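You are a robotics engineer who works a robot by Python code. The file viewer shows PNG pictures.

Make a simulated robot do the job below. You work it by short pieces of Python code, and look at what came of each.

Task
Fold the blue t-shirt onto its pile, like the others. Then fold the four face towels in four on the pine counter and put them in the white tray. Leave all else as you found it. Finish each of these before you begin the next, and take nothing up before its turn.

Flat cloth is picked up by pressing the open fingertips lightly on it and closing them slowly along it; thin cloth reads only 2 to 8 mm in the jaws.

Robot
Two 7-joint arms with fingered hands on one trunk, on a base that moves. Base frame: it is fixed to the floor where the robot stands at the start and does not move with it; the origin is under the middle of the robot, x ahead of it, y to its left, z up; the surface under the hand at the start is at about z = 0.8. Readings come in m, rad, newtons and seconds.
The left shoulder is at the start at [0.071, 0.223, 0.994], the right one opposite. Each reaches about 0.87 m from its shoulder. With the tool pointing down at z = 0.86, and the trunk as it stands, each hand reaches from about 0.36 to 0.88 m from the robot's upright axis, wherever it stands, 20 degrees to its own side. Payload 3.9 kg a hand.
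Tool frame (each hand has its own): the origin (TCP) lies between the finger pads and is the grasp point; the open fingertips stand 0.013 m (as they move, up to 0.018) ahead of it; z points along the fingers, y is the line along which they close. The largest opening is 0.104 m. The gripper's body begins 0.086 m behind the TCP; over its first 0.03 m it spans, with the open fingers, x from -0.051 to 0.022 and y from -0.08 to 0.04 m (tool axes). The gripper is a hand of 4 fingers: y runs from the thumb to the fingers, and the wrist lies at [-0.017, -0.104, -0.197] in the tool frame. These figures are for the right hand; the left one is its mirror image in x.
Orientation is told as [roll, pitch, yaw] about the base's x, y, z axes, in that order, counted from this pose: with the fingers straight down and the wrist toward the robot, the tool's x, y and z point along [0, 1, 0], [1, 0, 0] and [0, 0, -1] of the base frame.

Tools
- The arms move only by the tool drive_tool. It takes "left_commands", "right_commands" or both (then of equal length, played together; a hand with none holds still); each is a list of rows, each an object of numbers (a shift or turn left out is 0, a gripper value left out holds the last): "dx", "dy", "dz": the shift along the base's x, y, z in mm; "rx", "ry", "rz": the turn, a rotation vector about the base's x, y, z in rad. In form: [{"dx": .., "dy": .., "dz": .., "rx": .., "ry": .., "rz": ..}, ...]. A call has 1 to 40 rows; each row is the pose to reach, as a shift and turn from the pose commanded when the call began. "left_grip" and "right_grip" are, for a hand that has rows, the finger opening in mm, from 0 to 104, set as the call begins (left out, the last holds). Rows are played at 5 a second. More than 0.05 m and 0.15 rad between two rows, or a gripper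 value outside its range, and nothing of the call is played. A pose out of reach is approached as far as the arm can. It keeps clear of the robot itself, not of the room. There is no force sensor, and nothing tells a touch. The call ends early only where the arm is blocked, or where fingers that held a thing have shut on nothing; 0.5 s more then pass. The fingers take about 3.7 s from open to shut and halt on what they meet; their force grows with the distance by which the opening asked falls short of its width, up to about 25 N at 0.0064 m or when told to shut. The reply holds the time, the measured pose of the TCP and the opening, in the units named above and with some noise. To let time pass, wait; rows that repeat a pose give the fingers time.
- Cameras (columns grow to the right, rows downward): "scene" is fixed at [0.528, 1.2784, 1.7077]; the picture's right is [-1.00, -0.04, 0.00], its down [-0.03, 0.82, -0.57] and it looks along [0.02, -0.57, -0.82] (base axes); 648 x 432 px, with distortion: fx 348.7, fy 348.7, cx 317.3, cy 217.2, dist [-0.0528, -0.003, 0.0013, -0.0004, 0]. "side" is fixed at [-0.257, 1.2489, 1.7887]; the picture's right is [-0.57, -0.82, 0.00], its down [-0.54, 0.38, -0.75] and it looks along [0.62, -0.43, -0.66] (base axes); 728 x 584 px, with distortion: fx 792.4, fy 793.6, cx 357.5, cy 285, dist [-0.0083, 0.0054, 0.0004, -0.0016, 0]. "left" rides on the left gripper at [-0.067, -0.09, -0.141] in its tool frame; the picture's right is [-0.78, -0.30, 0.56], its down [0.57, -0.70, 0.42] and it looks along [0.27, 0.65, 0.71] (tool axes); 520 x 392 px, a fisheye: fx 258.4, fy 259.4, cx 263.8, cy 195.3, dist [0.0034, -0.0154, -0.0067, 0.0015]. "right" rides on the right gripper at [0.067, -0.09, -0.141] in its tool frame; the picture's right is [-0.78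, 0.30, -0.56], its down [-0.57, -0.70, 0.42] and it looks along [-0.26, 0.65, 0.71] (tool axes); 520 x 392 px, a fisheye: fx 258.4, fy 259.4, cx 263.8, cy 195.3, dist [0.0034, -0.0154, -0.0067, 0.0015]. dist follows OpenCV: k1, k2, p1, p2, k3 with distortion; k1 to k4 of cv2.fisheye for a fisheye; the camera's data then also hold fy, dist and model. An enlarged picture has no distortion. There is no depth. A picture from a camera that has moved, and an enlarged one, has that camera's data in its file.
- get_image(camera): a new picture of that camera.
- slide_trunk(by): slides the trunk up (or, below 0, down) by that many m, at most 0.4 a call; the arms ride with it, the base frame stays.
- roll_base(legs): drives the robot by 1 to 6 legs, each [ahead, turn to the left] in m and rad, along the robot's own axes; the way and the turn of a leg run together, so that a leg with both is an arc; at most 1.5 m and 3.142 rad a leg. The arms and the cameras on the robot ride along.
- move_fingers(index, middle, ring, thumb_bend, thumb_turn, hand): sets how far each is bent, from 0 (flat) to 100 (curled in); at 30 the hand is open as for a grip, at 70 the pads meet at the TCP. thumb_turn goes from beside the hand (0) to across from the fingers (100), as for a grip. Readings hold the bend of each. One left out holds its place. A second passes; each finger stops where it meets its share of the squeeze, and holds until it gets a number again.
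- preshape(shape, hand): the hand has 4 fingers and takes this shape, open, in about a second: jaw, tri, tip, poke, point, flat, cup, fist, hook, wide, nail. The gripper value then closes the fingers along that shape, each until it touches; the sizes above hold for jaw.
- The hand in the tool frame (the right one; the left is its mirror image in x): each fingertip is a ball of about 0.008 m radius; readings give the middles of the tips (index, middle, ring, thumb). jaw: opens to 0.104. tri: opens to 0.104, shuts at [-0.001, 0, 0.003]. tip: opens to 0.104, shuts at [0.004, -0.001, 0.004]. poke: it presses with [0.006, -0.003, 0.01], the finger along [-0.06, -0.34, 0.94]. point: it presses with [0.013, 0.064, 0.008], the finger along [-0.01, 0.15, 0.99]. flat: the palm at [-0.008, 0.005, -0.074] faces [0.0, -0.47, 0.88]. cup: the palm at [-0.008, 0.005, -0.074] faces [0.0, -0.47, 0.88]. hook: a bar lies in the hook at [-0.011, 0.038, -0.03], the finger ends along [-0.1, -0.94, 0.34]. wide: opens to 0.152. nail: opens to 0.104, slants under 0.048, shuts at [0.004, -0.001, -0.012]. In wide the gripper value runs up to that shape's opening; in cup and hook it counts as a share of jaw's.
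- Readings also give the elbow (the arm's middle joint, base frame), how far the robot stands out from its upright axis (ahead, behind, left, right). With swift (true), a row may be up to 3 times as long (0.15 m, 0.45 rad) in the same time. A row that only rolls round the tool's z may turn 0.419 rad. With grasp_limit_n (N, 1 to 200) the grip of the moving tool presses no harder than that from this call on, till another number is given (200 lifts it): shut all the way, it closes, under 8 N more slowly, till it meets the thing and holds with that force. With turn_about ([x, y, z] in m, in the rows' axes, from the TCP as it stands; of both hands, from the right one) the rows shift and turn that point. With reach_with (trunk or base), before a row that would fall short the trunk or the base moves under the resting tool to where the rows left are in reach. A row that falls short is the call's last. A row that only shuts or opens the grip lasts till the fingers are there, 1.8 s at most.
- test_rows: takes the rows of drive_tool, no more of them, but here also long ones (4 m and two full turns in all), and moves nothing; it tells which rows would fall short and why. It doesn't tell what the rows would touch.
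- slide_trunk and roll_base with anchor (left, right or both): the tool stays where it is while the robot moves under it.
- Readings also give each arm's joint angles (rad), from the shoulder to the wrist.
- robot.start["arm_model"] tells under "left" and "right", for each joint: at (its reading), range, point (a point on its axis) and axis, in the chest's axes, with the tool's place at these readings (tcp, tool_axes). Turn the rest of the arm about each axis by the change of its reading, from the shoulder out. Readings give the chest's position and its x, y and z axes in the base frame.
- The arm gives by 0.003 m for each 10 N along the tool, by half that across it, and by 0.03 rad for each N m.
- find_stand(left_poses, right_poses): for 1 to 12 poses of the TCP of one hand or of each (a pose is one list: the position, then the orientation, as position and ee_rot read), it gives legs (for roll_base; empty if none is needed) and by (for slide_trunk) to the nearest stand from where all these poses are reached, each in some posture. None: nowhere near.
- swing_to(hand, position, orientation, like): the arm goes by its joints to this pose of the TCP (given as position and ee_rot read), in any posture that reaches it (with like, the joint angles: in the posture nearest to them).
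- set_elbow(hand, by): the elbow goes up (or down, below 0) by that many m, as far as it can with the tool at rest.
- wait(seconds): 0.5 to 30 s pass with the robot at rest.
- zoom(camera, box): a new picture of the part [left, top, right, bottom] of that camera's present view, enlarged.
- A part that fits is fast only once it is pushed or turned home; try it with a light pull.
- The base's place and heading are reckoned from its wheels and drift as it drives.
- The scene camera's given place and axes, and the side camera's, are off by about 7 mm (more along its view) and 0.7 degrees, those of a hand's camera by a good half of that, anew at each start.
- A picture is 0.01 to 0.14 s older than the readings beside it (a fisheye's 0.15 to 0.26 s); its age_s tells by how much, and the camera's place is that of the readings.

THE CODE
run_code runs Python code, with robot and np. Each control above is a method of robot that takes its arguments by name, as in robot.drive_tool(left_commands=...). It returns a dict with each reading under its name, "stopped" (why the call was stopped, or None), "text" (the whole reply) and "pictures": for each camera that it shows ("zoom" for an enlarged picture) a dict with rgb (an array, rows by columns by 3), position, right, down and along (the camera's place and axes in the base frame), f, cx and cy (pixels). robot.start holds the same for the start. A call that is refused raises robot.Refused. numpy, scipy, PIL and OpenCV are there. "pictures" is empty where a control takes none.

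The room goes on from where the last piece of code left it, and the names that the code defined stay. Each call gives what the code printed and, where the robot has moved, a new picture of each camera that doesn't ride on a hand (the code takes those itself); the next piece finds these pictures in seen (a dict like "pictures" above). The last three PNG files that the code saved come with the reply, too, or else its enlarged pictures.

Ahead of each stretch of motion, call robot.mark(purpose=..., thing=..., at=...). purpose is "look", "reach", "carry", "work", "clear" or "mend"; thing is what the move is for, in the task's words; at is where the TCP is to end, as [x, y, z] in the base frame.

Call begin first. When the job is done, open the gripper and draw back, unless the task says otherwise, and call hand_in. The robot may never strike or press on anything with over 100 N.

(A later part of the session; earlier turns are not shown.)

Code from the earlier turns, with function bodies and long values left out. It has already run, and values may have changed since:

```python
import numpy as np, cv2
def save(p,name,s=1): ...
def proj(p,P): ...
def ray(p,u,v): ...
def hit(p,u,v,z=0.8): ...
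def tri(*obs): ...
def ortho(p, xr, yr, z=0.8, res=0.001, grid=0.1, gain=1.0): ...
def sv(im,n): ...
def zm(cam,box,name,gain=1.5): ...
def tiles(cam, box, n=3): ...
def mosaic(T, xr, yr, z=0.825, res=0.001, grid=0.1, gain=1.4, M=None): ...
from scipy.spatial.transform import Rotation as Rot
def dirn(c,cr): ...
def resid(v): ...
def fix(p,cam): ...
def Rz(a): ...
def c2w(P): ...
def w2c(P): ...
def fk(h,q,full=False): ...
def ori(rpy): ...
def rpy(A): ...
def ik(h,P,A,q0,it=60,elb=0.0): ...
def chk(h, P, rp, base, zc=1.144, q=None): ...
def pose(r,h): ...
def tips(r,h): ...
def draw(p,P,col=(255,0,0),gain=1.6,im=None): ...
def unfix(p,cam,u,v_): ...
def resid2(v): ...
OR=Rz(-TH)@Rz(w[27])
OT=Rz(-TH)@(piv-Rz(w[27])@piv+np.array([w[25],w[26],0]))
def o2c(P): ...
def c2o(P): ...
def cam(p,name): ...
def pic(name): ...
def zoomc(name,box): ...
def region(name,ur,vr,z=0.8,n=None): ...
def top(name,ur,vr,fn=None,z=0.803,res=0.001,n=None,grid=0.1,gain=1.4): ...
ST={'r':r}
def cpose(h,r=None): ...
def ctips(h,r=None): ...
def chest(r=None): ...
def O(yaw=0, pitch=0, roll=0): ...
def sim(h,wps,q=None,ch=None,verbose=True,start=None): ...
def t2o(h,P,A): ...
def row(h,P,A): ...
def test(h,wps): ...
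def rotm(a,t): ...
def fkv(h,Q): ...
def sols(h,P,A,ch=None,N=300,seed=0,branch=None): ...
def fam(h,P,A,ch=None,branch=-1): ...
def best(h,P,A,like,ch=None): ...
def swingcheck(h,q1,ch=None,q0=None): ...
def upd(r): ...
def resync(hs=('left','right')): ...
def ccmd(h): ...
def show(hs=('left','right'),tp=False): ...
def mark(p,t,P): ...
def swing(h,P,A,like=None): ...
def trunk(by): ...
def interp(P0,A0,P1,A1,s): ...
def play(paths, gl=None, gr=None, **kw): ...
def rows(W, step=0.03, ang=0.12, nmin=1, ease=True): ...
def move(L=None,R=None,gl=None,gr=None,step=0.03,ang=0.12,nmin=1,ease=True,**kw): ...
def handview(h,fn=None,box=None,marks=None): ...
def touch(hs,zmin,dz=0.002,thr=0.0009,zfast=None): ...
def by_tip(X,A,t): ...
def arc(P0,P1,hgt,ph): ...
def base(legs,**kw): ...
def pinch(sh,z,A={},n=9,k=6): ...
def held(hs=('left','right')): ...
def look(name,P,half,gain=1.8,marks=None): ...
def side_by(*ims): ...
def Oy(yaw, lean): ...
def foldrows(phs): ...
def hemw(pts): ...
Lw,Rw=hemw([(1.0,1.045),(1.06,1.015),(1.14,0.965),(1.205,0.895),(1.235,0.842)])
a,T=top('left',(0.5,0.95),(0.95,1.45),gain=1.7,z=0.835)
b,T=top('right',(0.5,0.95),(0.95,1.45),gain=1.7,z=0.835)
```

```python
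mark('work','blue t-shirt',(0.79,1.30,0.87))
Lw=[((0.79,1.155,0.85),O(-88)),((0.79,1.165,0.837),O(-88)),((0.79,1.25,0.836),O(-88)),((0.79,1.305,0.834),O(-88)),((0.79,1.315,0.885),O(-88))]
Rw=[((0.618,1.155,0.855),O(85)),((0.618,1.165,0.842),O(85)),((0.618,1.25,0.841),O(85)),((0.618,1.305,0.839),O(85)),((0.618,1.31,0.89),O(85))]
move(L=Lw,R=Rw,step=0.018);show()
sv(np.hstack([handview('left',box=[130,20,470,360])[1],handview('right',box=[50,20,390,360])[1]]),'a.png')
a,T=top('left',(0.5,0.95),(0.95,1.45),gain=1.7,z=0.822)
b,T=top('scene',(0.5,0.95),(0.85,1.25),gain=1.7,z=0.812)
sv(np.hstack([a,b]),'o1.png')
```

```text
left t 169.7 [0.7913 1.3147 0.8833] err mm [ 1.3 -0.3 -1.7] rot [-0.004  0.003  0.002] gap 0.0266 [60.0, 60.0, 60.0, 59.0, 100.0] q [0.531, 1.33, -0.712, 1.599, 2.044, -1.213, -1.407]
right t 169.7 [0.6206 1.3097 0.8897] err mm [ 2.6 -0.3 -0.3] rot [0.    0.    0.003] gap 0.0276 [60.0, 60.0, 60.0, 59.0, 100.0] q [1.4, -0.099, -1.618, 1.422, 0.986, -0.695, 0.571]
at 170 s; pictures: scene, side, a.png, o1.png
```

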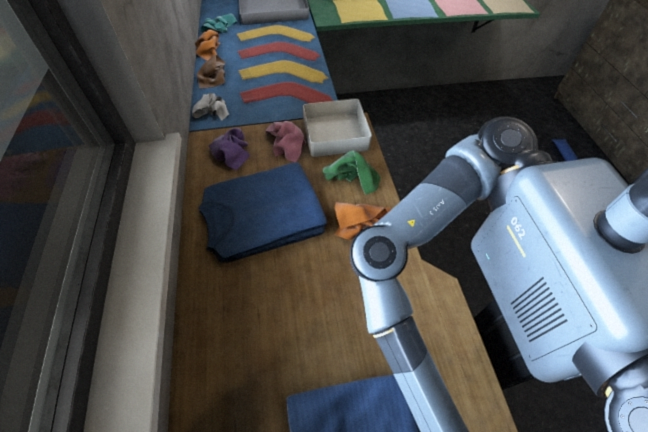

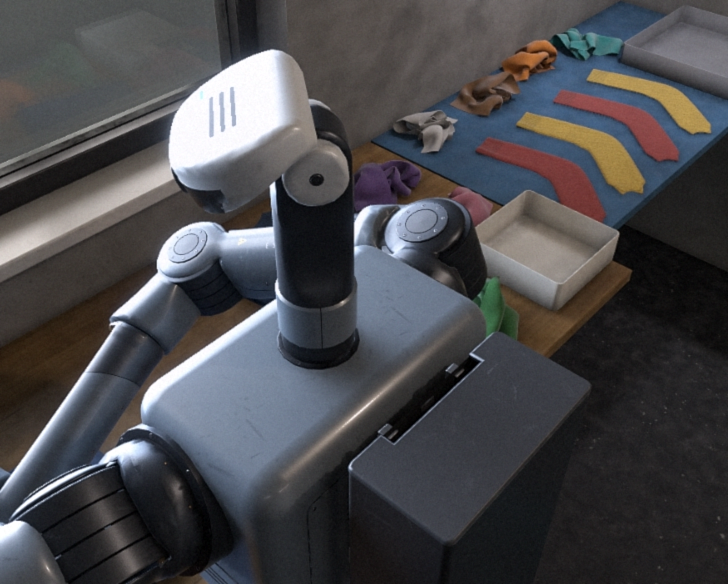

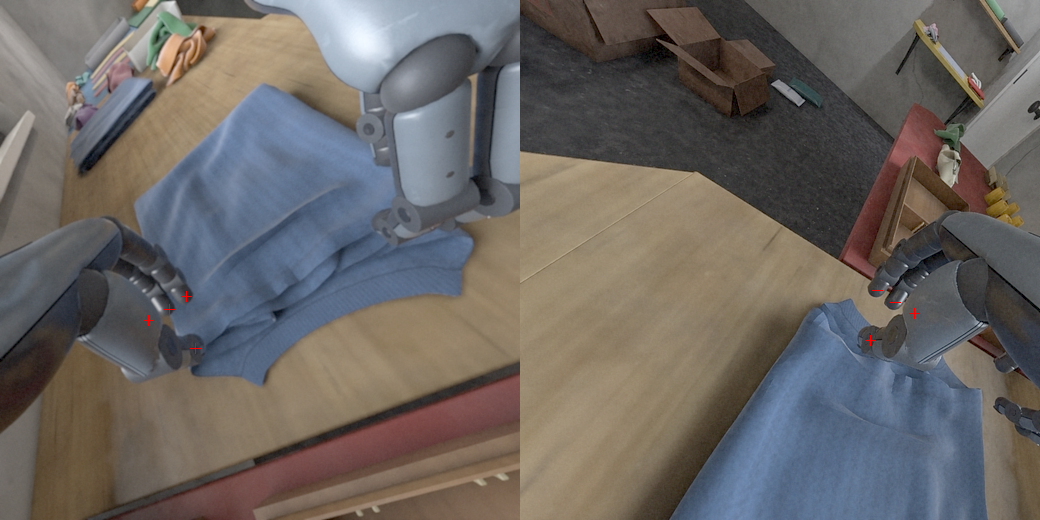

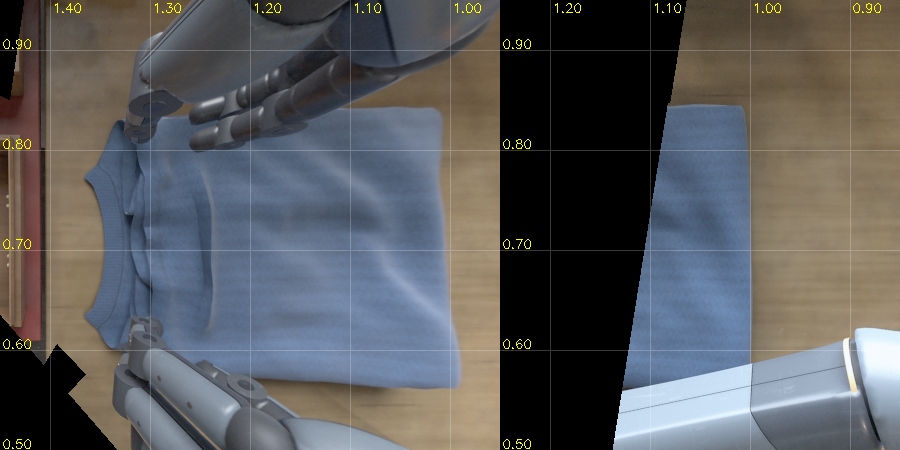

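```python
a,T=top('scene',(0.62,1.14),(0.22,0.70),z=0.835,res=0.0006,grid=0.05,gain=1.9);sv(a,'o1.png')
def Ox(yaw,lean,pitch=0,roll=0):return Rot.from_euler('yx',[pitch,roll],degrees=True).as_matrix()@Oy(yaw,lean)
fam('right',(0.60,1.014,0.82),Oy(-78,6),branch=1)
fam('right',(0.62,1.08,1.2),Oy(-70,0),branch=1)
fam('right',(0.80,0.85,1.3),Oy(12,-25),branch=1)
chB=(np.array([0.27,0.45,1.243]),Rz(np.radians(5)))
fam('right',(1.05,0.385,1.19),Oy(23,-30),chB,branch=1);fam('right',(0.73,0.32,0.87),Oy(23,-30),chB,branch=1)
fam('left',(1.01,0.59,1.19),Oy(-1,-30),chB);fam('left',(0.69,0.53,0.87),Oy(-1,-30),chB)
```

```text
right (0.6, 1.014, 0.82) 59
     [ 1.96 -0.11 -2.16  1.54 -1.17  1.14 -0.03] [0.63 0.9  1.3 ] margin 0.29
     [ 1.61  0.05 -1.92  1.54 -1.57  1.46  0.03] [0.66 0.84 1.23] margin 0.45
     [ 1.32  0.14 -1.7   1.55 -1.87  1.73 -0.  ] [0.66 0.79 1.16] margin 0.28
     [-0.36 -0.37 -0.85  1.88  2.07  1.98 -1.44] [0.31 0.86 0.99] margin 0.02
right (0.62, 1.08, 1.2) 47
     [ 2.97  0.19 -2.15  1.53 -0.42  1.59 -0.85] [0.44 0.88 1.53] margin 0.00
     [ 2.71  0.28 -1.9   1.49 -0.7   1.73 -0.64] [0.51 0.85 1.51] margin 0.26
     [ 2.48  0.3  -1.68  1.46 -0.91  1.87 -0.5 ] [0.56 0.84 1.48] margin 0.14
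right (0.8, 0.85, 1.3) 47
     [ 2.97  1.51 -2.42  2.17 -1.63  0.78 -2.1 ] [0.42 0.53 1.47] margin 0.00
     [ 2.63  1.61 -2.02  2.18 -1.7   0.92 -2.12] [0.45 0.51 1.43] margin 0.33
     [ 2.08  1.64 -1.42  2.19 -1.75  1.06 -2.15] [0.47 0.49 1.4 ] margin 0.32
     [ 1.54  1.56 -0.81  2.18 -1.81  1.21 -2.19] [0.51 0.49 1.35] margin 0.33
     [ 1.22  1.38 -0.42  2.17 -1.92  1.4  -2.26] [0.54 0.49 1.3 ] margin 0.34
     [ 1.08  1.18 -0.23  2.17 -2.04  1.56 -2.34] [0.57 0.51 1.25] margin 0.34
     [ 0.15  2.5   0.38  2.09 -1.28  0.58 -2.25] [0.38 0.57 1.48] margin 0.07
     [-0.12  2.32  0.71  2.06 -1.48  0.78 -2.19] [0.41 0.53 1.45] margin 0.25
     [-0.44  2.23  1.06  2.05 -1.59  0.89 -2.19] [0.43 0.52 1.42] margin 0.33
     [-0.92  2.2   1.56  2.04 -1.71  1.01 -2.2 ] [0.46 0.5  1.4 ] margin 0.23
right (1.05, 0.385, 1.19) 77
     [ 2.02  1.03 -2.16  1.29 -1.25  0.13 -2.76] [0.6  0.12 1.41] margin 0.25
     [ 1.89  1.08 -1.93  1.29 -1.49  0.24 -2.66] [0.61 0.11 1.38] margin 0.34
     [ 1.62  1.11 -1.49  1.29 -1.73  0.42 -2.68] [0.61 0.09 1.33] margin 0.32
     [ 1.39  1.07 -1.13  1.29 -1.88  0.56 -2.75] [0.62 0.08 1.29] margin 0.25
     [ 1.12  0.91 -0.65  1.3  -2.1   0.76 -2.9 ] [0.62 0.09 1.22] margin 0.10
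     [ 0.9   0.41  0.04  1.34 -2.55  1.07  3.  ] [0.62 0.18 1.11] margin 0.00
     [ 0.89  0.28  0.18  1.36 -2.66  1.13  2.9 ] [0.62 0.21 1.1 ] margin 0.10
     [ 2.21 -0.32  2.53  1.58  2.57  0.92  1.47] [0.57 0.45 1.35] margin 0.03
right (0.73, 0.32, 0.87) 65
     [ 1.53  1.13 -2.37  2.36  2.6   1.21 -0.81] [0.61 0.06 1.29] margin 0.15
     [ 1.16  1.36 -1.97  2.39  2.57  1.02 -1.06] [0.55 0.   1.25] margin 0.13
     [ 0.52  1.44 -1.27  2.38  2.64  0.81 -1.35] [ 0.47 -0.03  1.2 ] margin 0.13
     [ 0.21  1.38 -0.92  2.37  2.71  0.71 -1.52] [ 0.44 -0.04  1.17] margin 0.15
     [-0.01  1.3  -0.68  2.34  2.79  0.63 -1.7 ] [ 0.4  -0.04  1.15] margin 0.07
     [-0.58  0.08  0.01  2.08 -2.19  0.56  2.2 ] [0.22 0.21 0.99] margin 0.43
     [-0.6  -0.23  0.1   2.08 -2.19  0.74  1.93] [0.23 0.29 0.99] margin 0.17
left (1.01, 0.59, 1.19) 95
     [ 2.06  0.95 -2.16  1.7   0.54 -0.62  1.93] [0.55 0.81 1.41] margin 0.40
     [ 1.74  1.01 -1.73  1.71  0.55 -0.79  1.62] [0.56 0.84 1.35] margin 0.81
     [ 1.38  0.95 -1.26  1.69  0.49 -0.95  1.33] [0.57 0.85 1.27] margin 0.82
     [ 1.08  0.71 -0.81  1.65  0.34 -1.11  0.99] [0.58 0.82 1.17] margin 0.86
     [ 1.04  0.66 -0.75  1.64  0.31 -1.13  0.94] [0.58 0.81 1.16] margin 0.87
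     [ 0.88  0.15 -0.27  1.56 -0.02 -1.23  0.46] [0.57 0.7  1.08] margin 0.56
     [ 0.91 -0.27  0.12  1.51 -0.32 -1.18  0.08] [0.56 0.59 1.08] margin 0.14
left (0.69, 0.53, 0.87) 74
     [ 1.13  0.78 -2.16  2.16 -0.43 -1.59  2.27] [0.56 0.84 1.16] margin 0.35
     [ 0.66  0.87 -1.73  2.13 -0.66 -1.43  1.93] [0.47 0.88 1.09] margin 0.38
     [ 0.17  0.77 -1.28  2.09 -0.84 -1.19  1.61] [0.36 0.86 1.02] margin 0.42
     [-0.38  0.34 -0.83  2.05 -1.04 -0.75  1.15] [0.22 0.74 0.98] margin 0.47
     [-0.58  0.08 -0.72  2.03 -1.07 -0.53  0.9 ] [0.18 0.66 0.99] margin 0.48
at 170 s; pictures: o1.png
```

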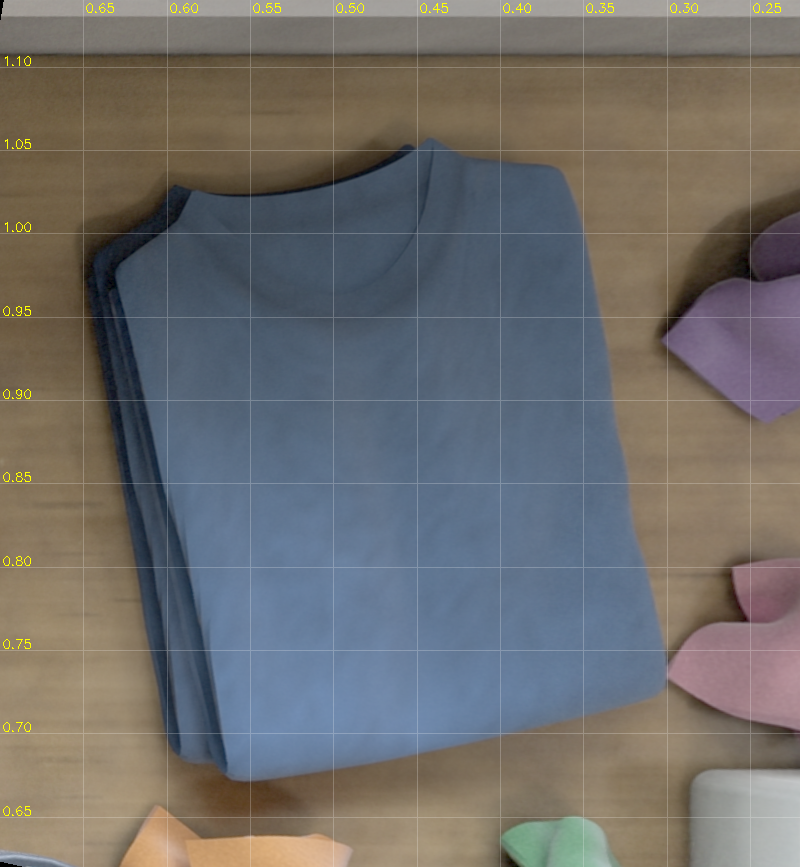

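```python
ax=np.array([np.cos(np.radians(11.5)),np.sin(np.radians(11.5)),0]);lat=np.array([-ax[1],ax[0],0]);F0=np.array([0.698,0.437,0])
def okflip(h,P,A,ch):
    Q,E,mg=sols(h,P,A,ch,N=120,branch=1 if h=='right' else -1)
    m=(Q[:,2]<-0.6)&(Q[:,2]>-2.3)&(Q[:,0]>0.3)
    if h=='right':m&=(Q[:,4]<0)&(Q[:,6]<0.5)
    if not m.any():return -1
    return round(mg[m].max(),2)
for U,V,hd in [(0.27,0.45,5),(0.22,0.40,10),(0.25,0.35,11),(0.20,0.33,11)]:
  for zc in(1.243,1.12):
    ch=(np.array([U,V,zc]),Rz(np.radians(hd)));o=[]
    for s,z_,ln in[(0.35,1.2,-20),(0.2,1.03,-10),(0.03,0.87,0),(0.03,0.87,-15)]:
        o.append((okflip('right',F0+s*ax-0.106*lat+[0,0,z_],Oy(21,ln),ch),okflip('left',F0+s*ax+0.106*lat+[0,0,z_],Oy(2,ln),ch)))
    print(U,V,hd,zc,[tuple(float(x) for x in p) for p in o])
```

```text
0.27 0.45 5 1.243 [(0.1, 0.96), (0.5, 0.52), (0.42, 0.3), (-1.0, 0.33)]
0.27 0.45 5 1.12 [(-1.0, 0.94), (0.47, 0.44), (0.29, 0.13), (0.1, 0.07)]
0.22 0.4 10 1.243 [(0.01, 1.1), (0.72, 0.75), (0.45, 0.47), (-1.0, 0.46)]
0.22 0.4 10 1.12 [(-1.0, 0.89), (0.46, 0.7), (0.44, 0.29), (0.23, 0.2)]
0.25 0.35 11 1.243 [(0.26, 1.15), (0.83, 0.65), (0.39, 0.35), (-1.0, 0.35)]
0.25 0.35 11 1.12 [(0.06, 1.07), (0.69, 0.59), (0.37, 0.15), (0.19, 0.07)]
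0.2 0.33 11 1.243 [(-1.0, 0.91), (0.72, 0.85), (0.49, 0.51), (-1.0, 0.48)]
0.2 0.33 11 1.12 [(-1.0, 0.36), (0.54, 0.8), (0.57, 0.3), (0.34, 0.23)]
at 170 s; pictures: none, as the robot has not moved
```

```python
qR=best('right',(0.60,1.014,0.90),Oy(-80,6),[1.75,0.0,-1.95,1.6,-1.45,1.4,0.0]);print(qR);swingcheck('right',qR)
print(o2c(ST['r']['left_elbow']))
```

```text
[ 1.8765  0.1391 -1.8917  1.6864 -1.3306  1.4286  0.0395]
   tcp [0.62 1.31 0.89] z [ 0.  0. -1.] wrist [0.63 1.2  1.09] elb [0.64 0.86 1.17]
   tcp [0.63 1.35 0.94] z [ 0.2  0.3 -0.9] wrist [0.62 1.2  1.11] elb [0.65 0.86 1.19]
   tcp [0.59 1.37 0.99] z [ 0.3  0.5 -0.8] wrist [0.61 1.19 1.12] elb [0.65 0.86 1.21]
   tcp [0.54 1.36 1.01] z [ 0.2  0.7 -0.6] wrist [0.6  1.18 1.13] elb [0.66 0.85 1.22]
   tcp [0.49 1.32 1.  ] z [ 0.   0.8 -0.6] wrist [0.58 1.17 1.13] elb [0.66 0.85 1.24]
   tcp [0.46 1.26 0.97] z [-0.2  0.8 -0.6] wrist [0.57 1.15 1.13] elb [0.66 0.85 1.26]
   tcp [0.47 1.17 0.93] z [-0.3  0.6 -0.8] wrist [0.56 1.14 1.12] elb [0.66 0.84 1.28]
   tcp [0.52 1.09 0.9 ] z [-0.2  0.4 -0.9] wrist [0.56 1.11 1.12] elb [0.66 0.84 1.3 ]
   tcp [0.6  1.01 0.9 ] z [-0.   0.1 -1. ] wrist [0.57 1.09 1.11] elb [0.66 0.84 1.32]
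[0.4716 1.4441 1.1869]
at 170 s; pictures: none, as the robot has not moved
```

```python
AL=Oy(-98,6);AR=Oy(-82,6);PL=np.array([0.810,1.017,0.813]);PR=np.array([0.601,1.012,0.818])
mark('reach','blue t-shirt',PR)
swing('right',(0.601,1.012,0.90),AR,qR)
Lw=[((0.81,1.10,0.90),Oy(-95,4)),(PL+[0,0,0.06],AL),(PL+[0,0,0.02],AL),(PL+[0,0,0.003],AL)]
Rw=[(PR+[0,0,0.07],AR),(PR+[0,0,0.055],AR),(PR+[0,0,0.02],AR),(PR+[0,0,0.003],AR)]
t=robot.test_rows(left_commands=[row('left',*x) for x in Lw],right_commands=[row('right',*x) for x in Rw]);print(t['text'])
if 'every row' in t['text']:
    move(L=Lw,R=Rw,gl=38,gr=38,step=0.03);show(tp=True)
    sv(side_by(handview('left')[1],handview('right')[1],look('scene',(0.7,1.0,0.82),60)[1]),'a.png')
```

```text
every row is in reach
left fingertips at the last pose, as now bent (base frame): [[0.601, 1.139, 0.809], [0.621, 1.14, 0.809], [0.641, 1.141, 0.813], [0.607, 1.182, 0.814]]
right fingertips at the last pose, as now bent (base frame): [[0.415, 1.096, 0.815], [0.396, 1.089, 0.815], [0.377, 1.082, 0.818], [0.392, 1.133, 0.82]]
left t 176.4 [0.8113 1.0168 0.8151] err mm [ 1.3 -0.2 -0.9] rot [-0.003  0.004  0.005] gap 0.0372 [55.0, 55.0, 55.0, 56.0, 100.0] q [0.815, 0.728, -1.089, 1.627, 1.478, -1.059, -0.874]
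    tips [[-0.0087, 0.0272, 0.0042], [0.0111, 0.027, 0.0037], [0.0317, 0.0275, 0.0], [-0.0001, -0.0278, 0.0036]] z [0.8082 0.8087 0.8122 0.8143]
right t 176.4 [0.601  1.0122 0.8204] err mm [ 0.   0.2 -0.6] rot [-0.002  0.004  0.002] gap 0.0382 [55.0, 55.0, 55.0, 56.0, 100.0] q [1.724, 0.009, -2.009, 1.527, -1.403, 1.347, 0.063]
    tips [[0.0089, 0.0268, 0.0036], [-0.0116, 0.0275, 0.0036], [-0.0314, 0.0266, 0.0011], [0.0002, -0.0277, 0.0026]] z [0.814  0.814  0.8167 0.8207]
at 177 s; pictures: scene, side, a.png
```

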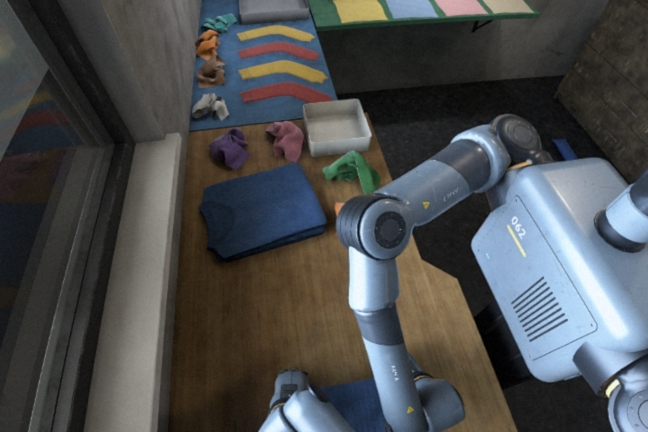

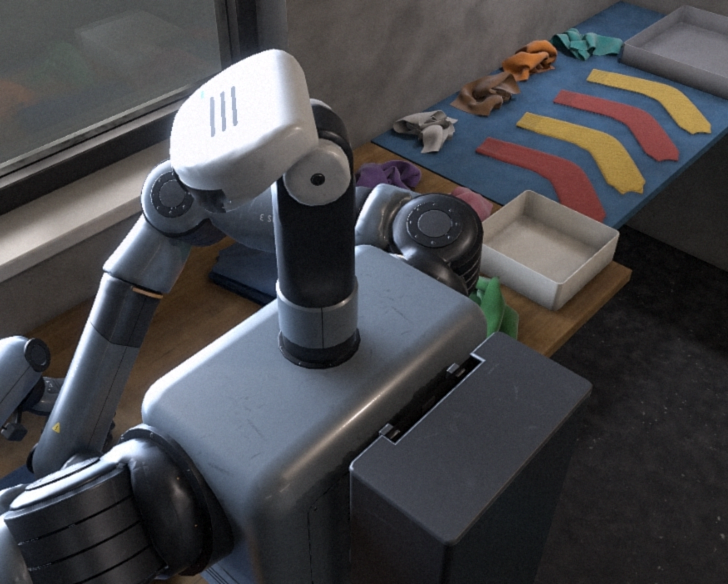

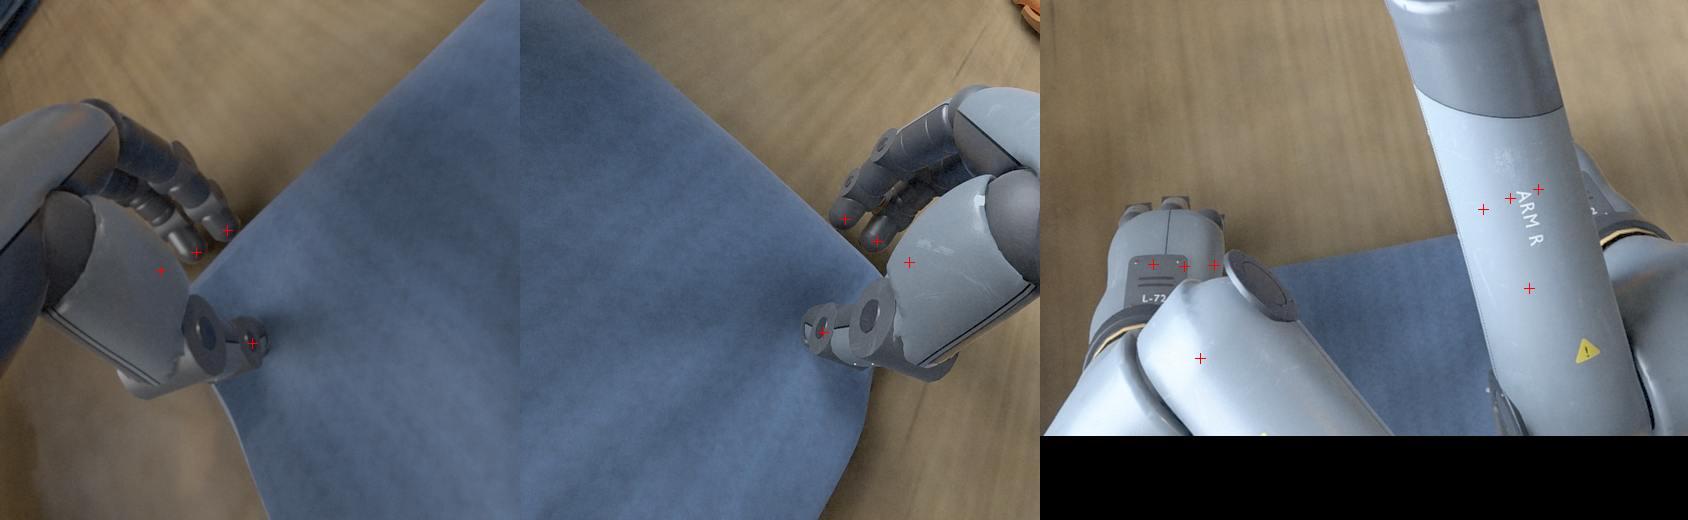

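```python
touch(['left','right'],0.804,dz=0.004,thr=0.0008)
zl_,zr_=ccmd('left')[0][2],ccmd('right')[0][2]
pinch({'left':-0.008,'right':-0.008},{'left':zl_,'right':zr_},n=9,k=6);show(tp=True)
sv(side_by(handview('left')[1],handview('right')[1],look('scene',(0.7,1.0,0.82),60)[1]),'a.png')
```

```text
left cmd 0.8120 err 1.1 [55.0, 55.0, 55.0, 57.0, 100.0] 0.0361 [0.0042 0.0037 0.     0.0036] t 177.2
right cmd 0.8170 err 1.3 [55.0, 55.0, 55.0, 57.0, 100.0] 0.0367 [0.0036 0.0036 0.0011 0.004 ] t 177.2
left gap 0.0 thumb to index, middle mm [21.1 23.5] [71.0, 71.0, 72.0, 62.0, 100.0] (empty 12.7, 15.0)
right gap 0.0 thumb to index, middle mm [21.7 23. ] [70.0, 71.0, 72.0, 64.0, 100.0] (empty 12.7, 15.0)
left t 179.8 [0.8116 1.0248 0.8135] err mm [ 0.5 -0.   1.5] rot [-0.002  0.     0.005] gap 0.0 [71.0, 71.0, 72.0, 62.0, 100.0] q [0.82, 0.745, -1.103, 1.625, 1.496, -1.045, -0.888]
    tips [[-0.0072, 0.0021, 0.0044], [0.0107, 0.003, 0.0043], [0.0289, 0.0001, 0.0004], [-0.0002, -0.0178, 0.003]] z [0.8089 0.8089 0.8131 0.8123]
right t 179.8 [0.5998 1.0196 0.8188] err mm [-0.1 -0.3  1.8] rot [0.    0.    0.001] gap 0.0 [70.0, 71.0, 72.0, 64.0, 100.0] q [1.717, -0.01, -2.005, 1.499, -1.4, 1.353, 0.058]
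    tips [[0.0074, 0.0025, 0.004], [-0.0116, 0.003, 0.0043], [-0.0286, 0.0013, 0.0007], [-0.0011, -0.0174, 0.0029]] z [0.8146 0.8142 0.818  0.8177]
at 180 s; pictures: scene, side, a.png
```

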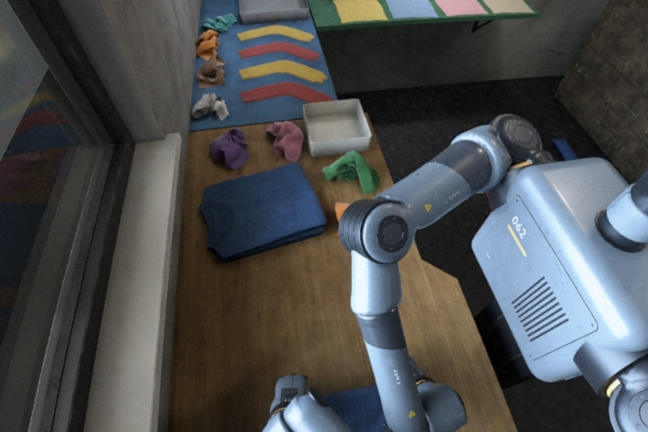

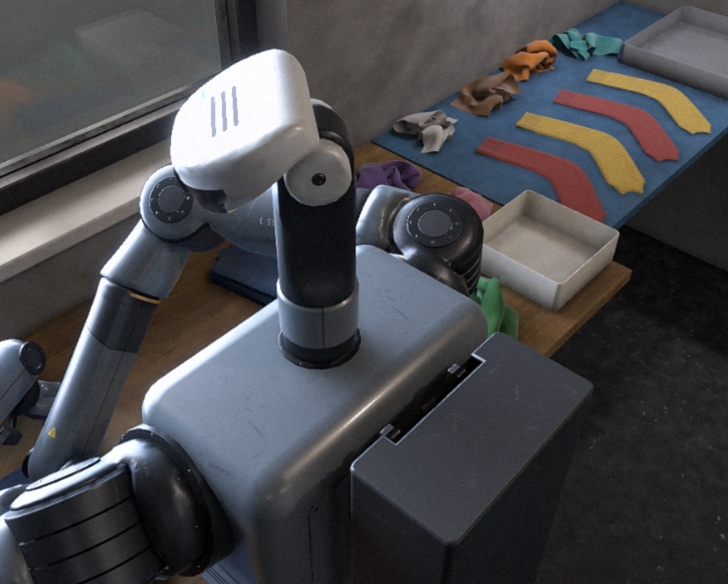

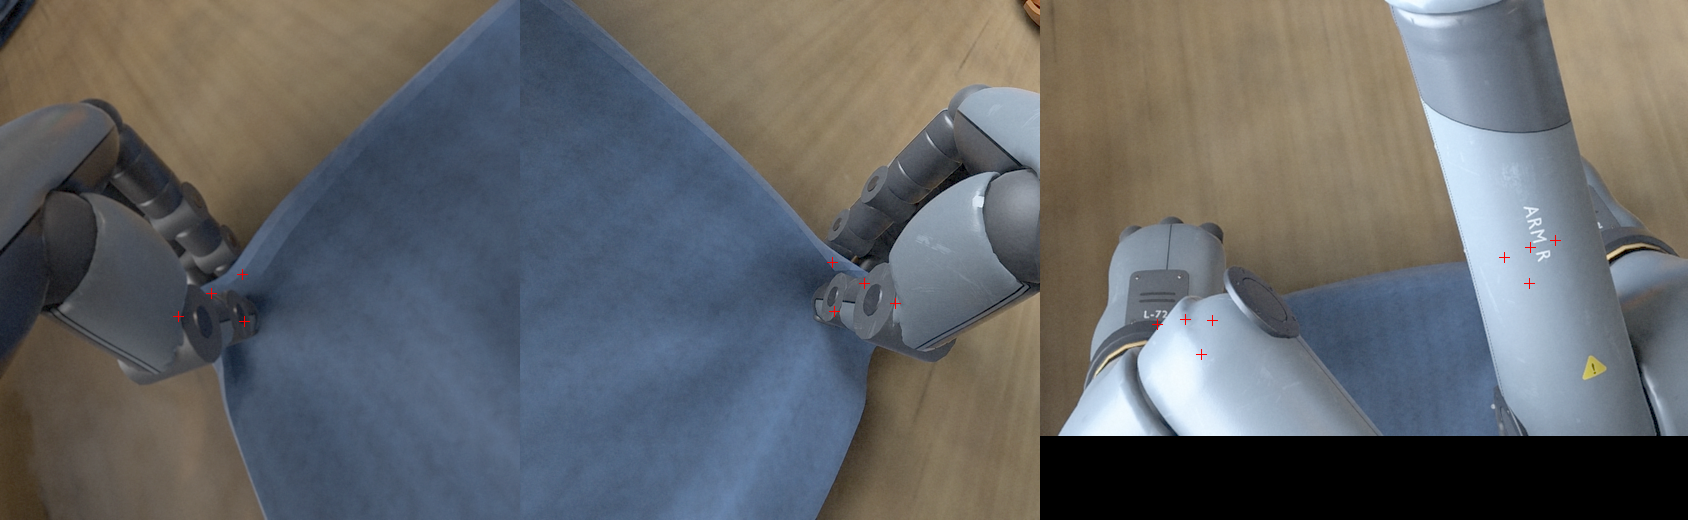

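```python
def pair(C,psi,lean=0,half=0.106,toe=8,dz=0.0025):
    l=np.array([-np.sin(np.radians(psi)),np.cos(np.radians(psi)),0]);C=np.array(C,float)
    return (C+half*l-[0,0,dz],Oy(psi-toe,lean)),(C-half*l+[0,0,dz],Oy(psi+toe,lean))
def pairs(lst,**k):
    o=[pair(*x,**k) for x in lst];return [a for a,b in o],[b for a,b in o]
def test2(Lw,Rw):
    t=robot.test_rows(left_commands=[row('left',*x) for x in Lw],right_commands=[row('right',*x) for x in Rw]);print(t['text'].split('\nleft fingertips')[0]);return 'every row' in t['text']
seq=[((0.706,1.026,0.86),-90,5),((0.708,1.045,0.94),-90,3),((0.715,1.08,1.06),-88,0),((0.73,1.10,1.17),-80,0),((0.75,1.07,1.23),-60,-3),((0.78,1.01,1.27),-30,-6),((0.80,0.96,1.29),1,-10)]
Lw,Rw=pairs(seq);ok=test2(Lw,Rw)
if ok:
    mark('carry','blue t-shirt',Lw[-1][0])
    move(L=Lw[:4],R=Rw[:4],step=0.028);held()
    sv(side_by(handview('left',box=[130,20,470,360])[1],handview('right',box=[50,20,390,360])[1]),'a.png')
```

```text
every row is in reach
left gap 0.0 thumb to index, middle mm [21.  22.3] [71.0, 71.0, 72.0, 63.0, 100.0] (empty 12.7, 15.0)
right gap 0.0 thumb to index, middle mm [20.2 22.4] [70.0, 71.0, 72.0, 64.0, 100.0] (empty 12.7, 15.0)
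at 185 s; pictures: scene, side, a.png
```

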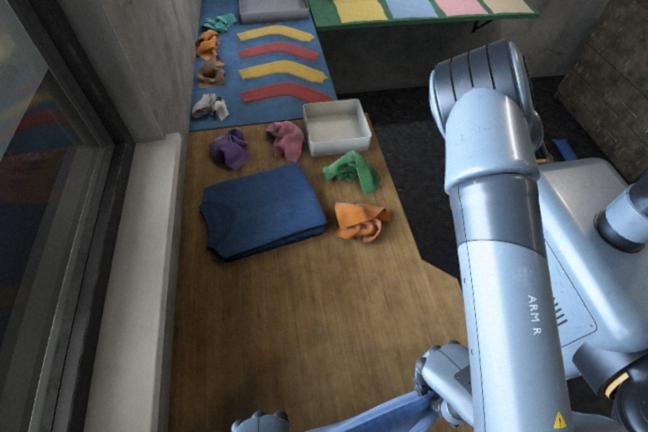

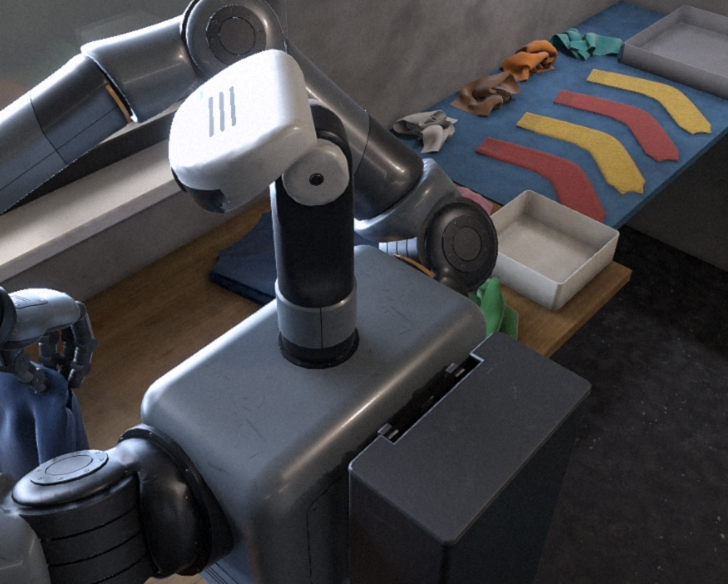

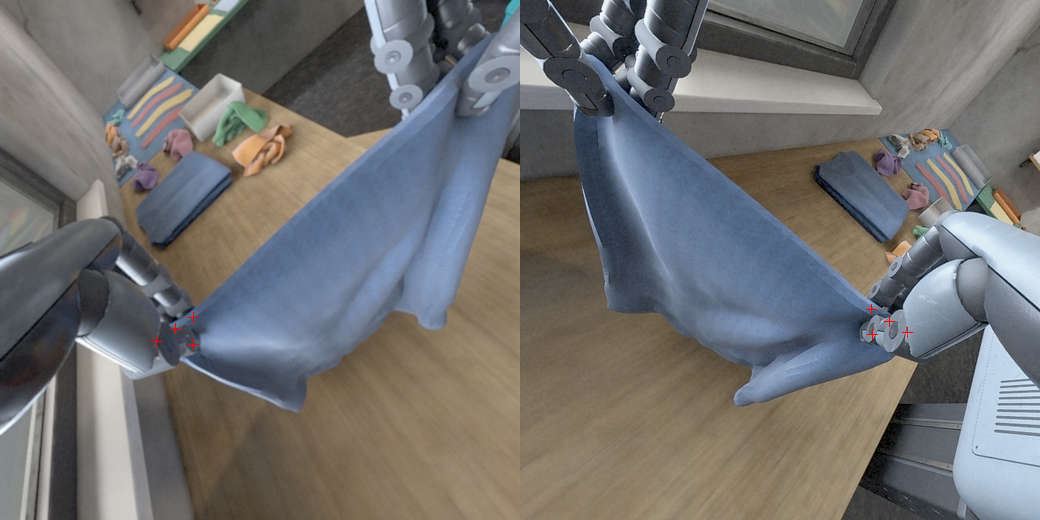

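```python
move(L=Lw[4:],R=Rw[4:],step=0.028,ang=0.1);held();show()
mark('carry','blue t-shirt',(0.72,0.55,1.29))
r=base([[-0.21,np.radians(-90)],[0.67,0],[0.115,np.radians(100)]]);held();show()
sv(side_by(look('side',(0.75,0.45,1.08),170)[1],look('scene',(0.8,0.45,1.05),110)[1]),'a.png')
sv(side_by(handview('left',box=[130,20,470,360])[1],handview('right',box=[50,20,390,360])[1]),'b.png')
a,T=top('left',(0.35,1.15),(-0.05,0.95),gain=1.7,res=0.00125)
b,T=top('right',(0.35,1.15),(-0.05,0.95),gain=1.7,res=0.00125)
sv(np.hstack([a,b]),'o1.png')
```

```text
left gap 0.0 thumb to index, middle mm [20.5 21.8] [71.0, 70.0, 71.0, 63.0, 100.0] (empty 12.7, 15.0)
right gap 0.0 thumb to index, middle mm [20.1 22.4] [70.0, 71.0, 72.0, 65.0, 100.0] (empty 12.7, 15.0)
left t 189.1 [0.7999 1.0661 1.2866] err mm [ 1.7  0.2 -0.9] rot [ 0.002 -0.002  0.   ] gap 0.0 [71.0, 70.0, 71.0, 63.0, 100.0] q [1.452, 1.342, -0.778, 2.342, 1.319, -1.52, 1.21]
right t 189.1 [0.8033 0.8543 1.2924] err mm [ 1.4  0.3 -0.1] rot [-0.002 -0.002 -0.004] gap 0.0 [70.0, 71.0, 72.0, 65.0, 100.0] q [2.243, 1.501, -1.625, 1.991, -1.508, 1.18, -2.264]
base [0.2159, 0.3931, 0.415] chest [0.2718 0.346  1.2399] 11.674746714720536 []
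left gap 0.0 thumb to index, middle mm [19.5 21.8] [71.0, 70.0, 72.0, 63.0, 100.0] (empty 12.7, 15.0)
right gap 0.0 thumb to index, middle mm [20.1 22.4] [70.0, 71.0, 72.0, 65.0, 100.0] (empty 12.7, 15.0)
left t 201.5 [0.7434 0.5493 1.2863] err mm [0. 0. 0.] rot [0. 0. 0.] gap 0.0 [71.0, 70.0, 72.0, 63.0, 100.0] q [1.447, 1.346, -0.775, 2.344, 1.319, -1.518, 1.208]
right t 201.5 [0.7862 0.341  1.2928] err mm [0. 0. 0.] rot [0. 0. 0.] gap 0.0 [70.0, 71.0, 72.0, 65.0, 100.0] q [2.241, 1.499, -1.62, 1.991, -1.51, 1.185, -2.26]
at 202 s; pictures: scene, side, a.png, b.png, o1.png
```

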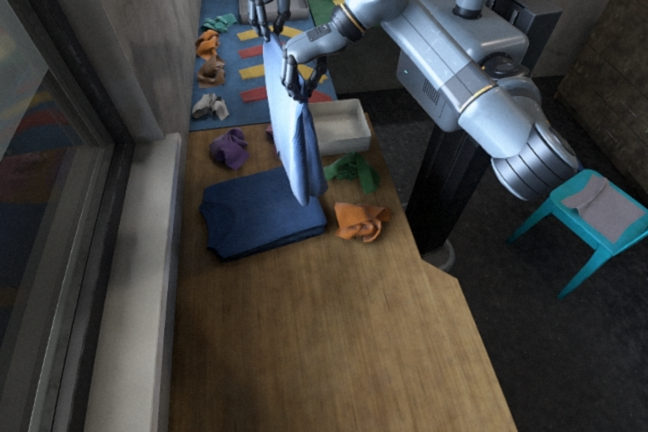

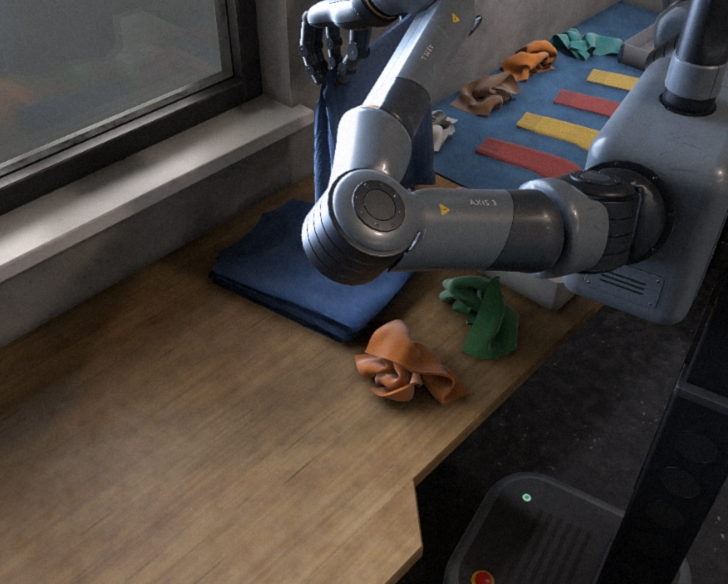

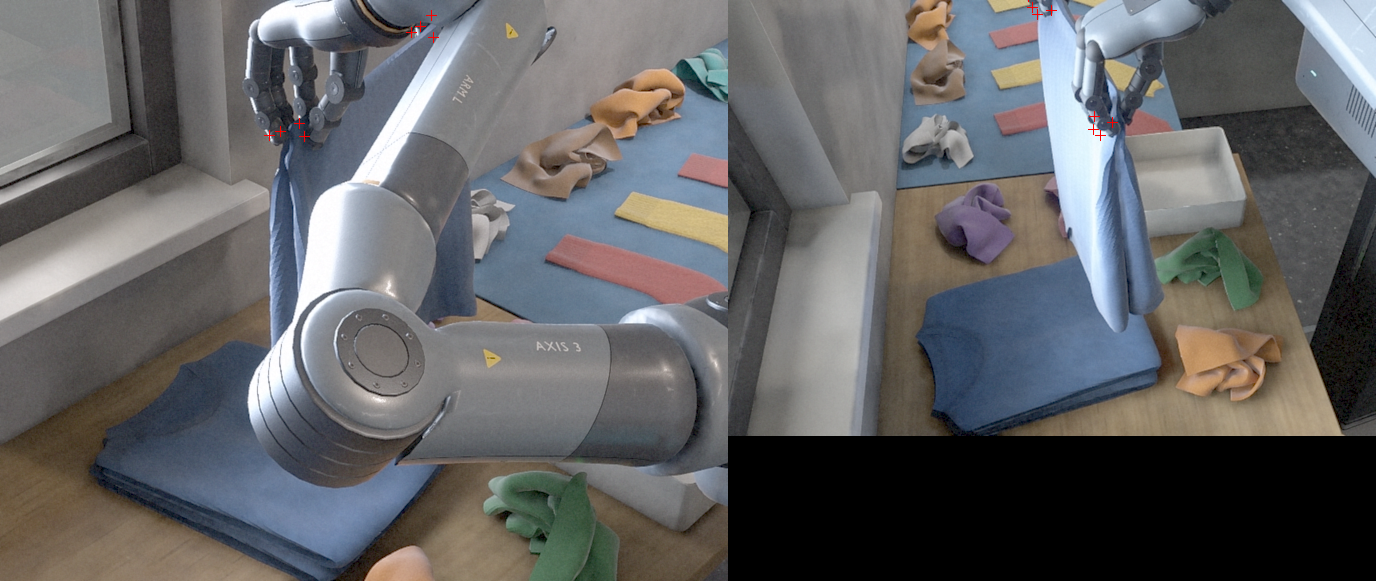

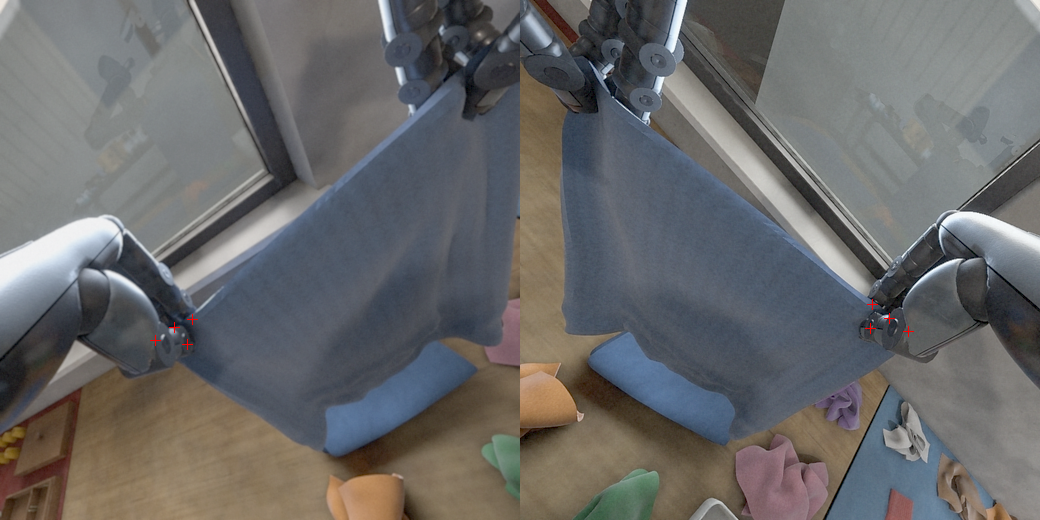

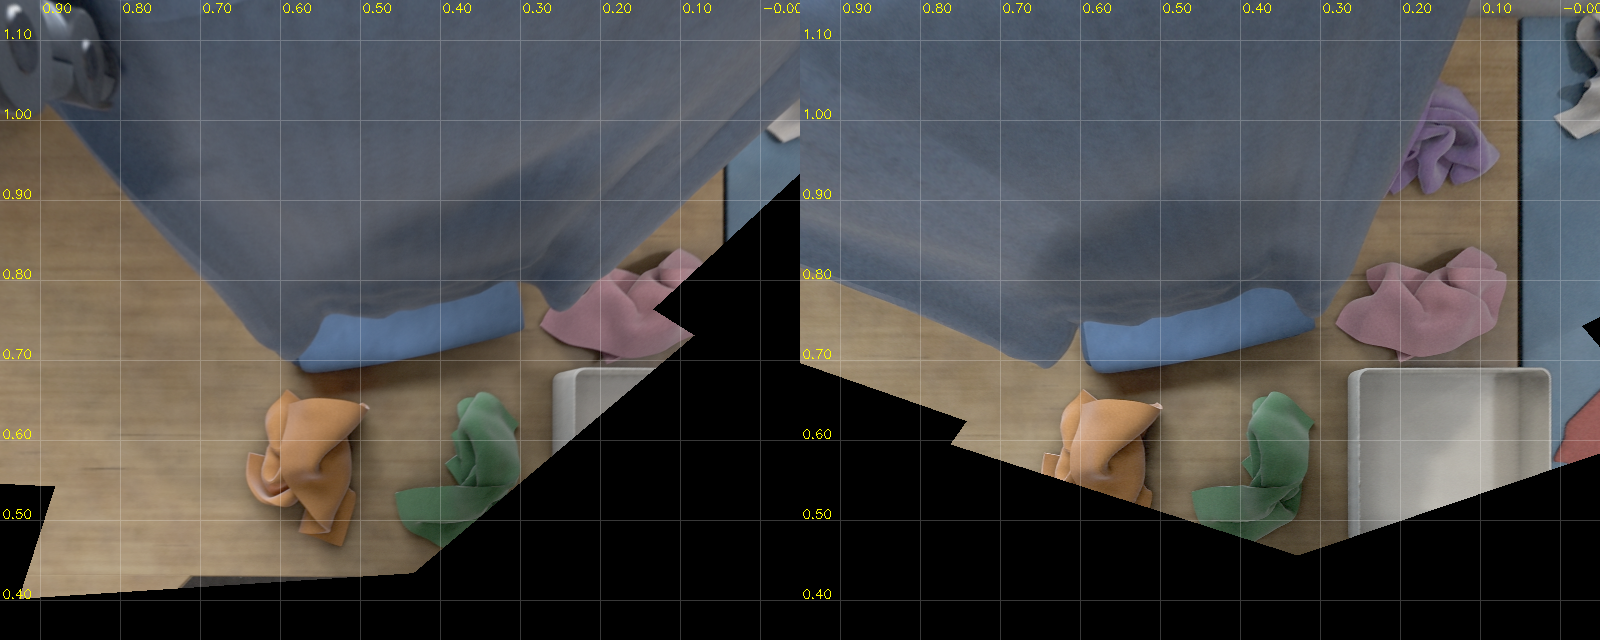

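```python
UR,VR=(0.34,1.12),(0.04,1.12)
def woodmask(im):
    hsv=cv2.cvtColor(cv2.GaussianBlur(im,(0,0),2),cv2.COLOR_RGB2HSV)
    m=(hsv[...,0]>=14)&(hsv[...,0]<=26)&(hsv[...,1]>45)&(hsv[...,1]<150)&(hsv[...,2]>50)
    return cv2.erode(m.astype(np.uint8),np.ones((17,17),np.uint8))
def hp(im):
    g=np.log(cv2.cvtColor(im,cv2.COLOR_RGB2GRAY).astype(np.float32)+5)
    return np.clip(cv2.GaussianBlur(g,(0,0),1.6)-cv2.GaussianBlur(g,(0,0),7),-0.04,0.04)
REF,_=top('scene',UR,VR,z=0.8008,grid=0,gain=1.5,n=5);REFh=hp(REF);REFm=woodmask(REF)
def matches(name,n=3):
    im,T=top(name,UR,VR,z=0.8008,grid=0,gain=1.5,n=n);h=hp(im);m=woodmask(im);out=[];S=45;R_=40
    for r_ in range(S,im.shape[0]-S,30):
        for c in range(S,im.shape[1]-S,30):
            if m[r_-S:r_+S,c-S:c+S].mean()<0.9 or REFm[r_-S:r_+S,c-S:c+S].mean()<0.7:continue
            ref=cv2.copyMakeBorder(REFh*REFm,R_,R_,R_,R_,cv2.BORDER_CONSTANT)[r_-S:r_+S+2*R_,c-S:c+S+2*R_]
            sc=cv2.matchTemplate(ref,(h*m)[r_-S:r_+S,c-S:c+S],cv2.TM_CCOEFF_NORMED);_,mx,_,loc=cv2.minMaxLoc(sc)
            if mx>0.4:out.append((UR[1]-r_*0.001,VR[1]-c*0.001,-(loc[1]-R_)*0.001,-(loc[0]-R_)*0.001,mx))
    return np.array(out).reshape(-1,5),im
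for n in('left','right'):
    M_,im=matches(n);print(n,len(M_));print(M_[::max(1,len(M_)//12)])
sv(np.hstack([REF,(np.clip(REFh*REFm*3000+128,0,255))[...,None].repeat(3,2).astype(np.uint8)]),'o1.png')
```

```text
left 156
[[ 0.955   1.015  -0.013  -0.005   0.7369]
 [ 0.895   0.925  -0.013  -0.003   0.9572]
 [ 0.835   0.985  -0.013  -0.004   0.9514]
 [ 0.805   0.865  -0.013  -0.004   0.9653]
 [ 0.775   0.775  -0.012  -0.004   0.9739]
 [ 0.745   0.715  -0.012  -0.004   0.9471]
 [ 0.715   0.685  -0.012  -0.004   0.8977]
 [ 0.655   0.895  -0.013  -0.005   0.964 ]
 [ 0.625   0.805  -0.012  -0.005   0.9644]
 [ 0.595   0.685  -0.012  -0.005   0.856 ]
 [ 0.535   0.835  -0.012  -0.005   0.9517]
 [ 0.505   0.715  -0.012  -0.005   0.9505]]
right 26
[[ 0.805   1.045  -0.01   -0.008   0.6342]
 [ 0.775   1.015  -0.01   -0.008   0.9174]
 [ 0.745   1.045  -0.01   -0.009   0.7335]
 [ 0.745   0.985  -0.01   -0.008   0.9155]
 [ 0.745   0.925  -0.01   -0.008   0.876 ]
 [ 0.715   0.955  -0.01   -0.008   0.8231]
 [ 0.715   0.895  -0.011  -0.008   0.9407]
 [ 0.715   0.835  -0.011  -0.009   0.915 ]
 [ 0.685   0.865  -0.011  -0.008   0.8165]
 [ 0.685   0.805  -0.011  -0.008   0.9492]
 [ 0.655   0.805  -0.011  -0.008   0.6981]
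 [ 0.655   0.745  -0.011  -0.008   0.92  ]
 [ 0.655   0.685  -0.011  -0.008   0.8253]]
at 202 s; pictures: none, as the robot has not moved
```

```python
def reloc(names=('left','right'),apply=True):
    global OR,OT
    Ms=[];ws=[]
    for n in names:
        M_,_=matches(n)
        if len(M_):
            med=np.median(M_[:,2:4],0);M_=M_[(np.linalg.norm(M_[:,2:4]-med,axis=1)<0.015)&(M_[:,4]>0.6)]
        print(n,len(M_),np.median(M_[:,2:4],0) if len(M_) else '')
        if len(M_)>=4:Ms.append(M_);ws.append(np.full(len(M_),1/np.sqrt(len(M_))))
    if not Ms:return
    c=np.mean([m[:,:2].mean(0) for m in Ms],0)
    num=sum((( (m[:,0]-m[:,0].mean())*(m[:,3]-m[:,3].mean())-(m[:,1]-m[:,1].mean())*(m[:,2]-m[:,2].mean())).sum()) for m in Ms)
    den=sum((((m[:,:2]-m[:,:2].mean(0))**2).sum()) for m in Ms);a=num/(den+0.05)
    t=np.mean([m[:,2:4].mean(0) for m in Ms],0);print('shift',t,'turn',round(a,4),'at',c)
    if apply:
        c3=np.r_[c,0];OT=Rz(a)@(OT-c3)+c3+np.r_[t,0];OR=Rz(a)@OR
reloc();print(chest())
F0=np.array([0.698,0.438,0])
def S(s,z):return F0+s*ax+[0,0,z]
seq=[(S(0.25,1.26),11.5,-10),(S(0.335,1.20),11.5,-10),(S(0.335,1.165),11.5,-10),(S(0.305,1.145),11.5,-10),(S(0.23,1.075),11.5,-8),(S(0.14,0.985),11.5,-6),(S(0.06,0.905),11.5,-5),(S(0.028,0.868),11.5,-5)]
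Lw,Rw=pairs(seq);ok=test2(Lw,Rw)
if ok:
    mark('carry','blue t-shirt',Lw[-1][0])
    move(L=Lw[:2],R=Rw[:2],step=0.022);held();show()
    sv(side_by(look('side',(0.98,0.5,0.98),130)[1],look('scene',(1.0,0.5,0.95),90)[1]),'a.png')
    sv(side_by(handview('left',box=[130,20,470,360])[1],handview('right',box=[50,20,390,360])[1]),'b.png')
```

```text
left 155 [-0.013 -0.005]
right 26 [-0.011 -0.008]
shift [-0.0115 -0.0064] turn 0.0034 at [0.7043 0.873 ]
(array([0.2621, 0.3381, 1.2399]), array([[ 0.9787, -0.2057,  0.    ],
       [ 0.2057,  0.9787,  0.    ],
       [ 0.    ,  0.    ,  1.    ]]))
every row is in reach
left gap 0.0 thumb to index, middle mm [19.5 21.8] [71.0, 70.0, 72.0, 63.0, 100.0] (empty 12.7, 15.0)
right gap 0.0 thumb to index, middle mm [20.1 22.4] [70.0, 71.0, 72.0, 65.0, 100.0] (empty 12.7, 15.0)
left t 205.6 [1.0046 0.6086 1.1972] err mm [-0.6 -0.1 -0.3] rot [-0.     0.001 -0.005] gap 0.0 [71.0, 70.0, 72.0, 63.0, 100.0] q [1.482, 0.777, -1.089, 1.262, 1.066, -1.101, 0.714]
right t 205.6 [1.0468 0.4006 1.2016] err mm [-0.6 -0.3 -0.9] rot [-0.002 -0.001 -0.003] gap 0.0 [70.0, 71.0, 72.0, 65.0, 100.0] q [1.819, 0.808, -1.625, 0.892, -1.45, 0.86, -2.751]
at 208 s; pictures: scene, side, a.png, b.png
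```

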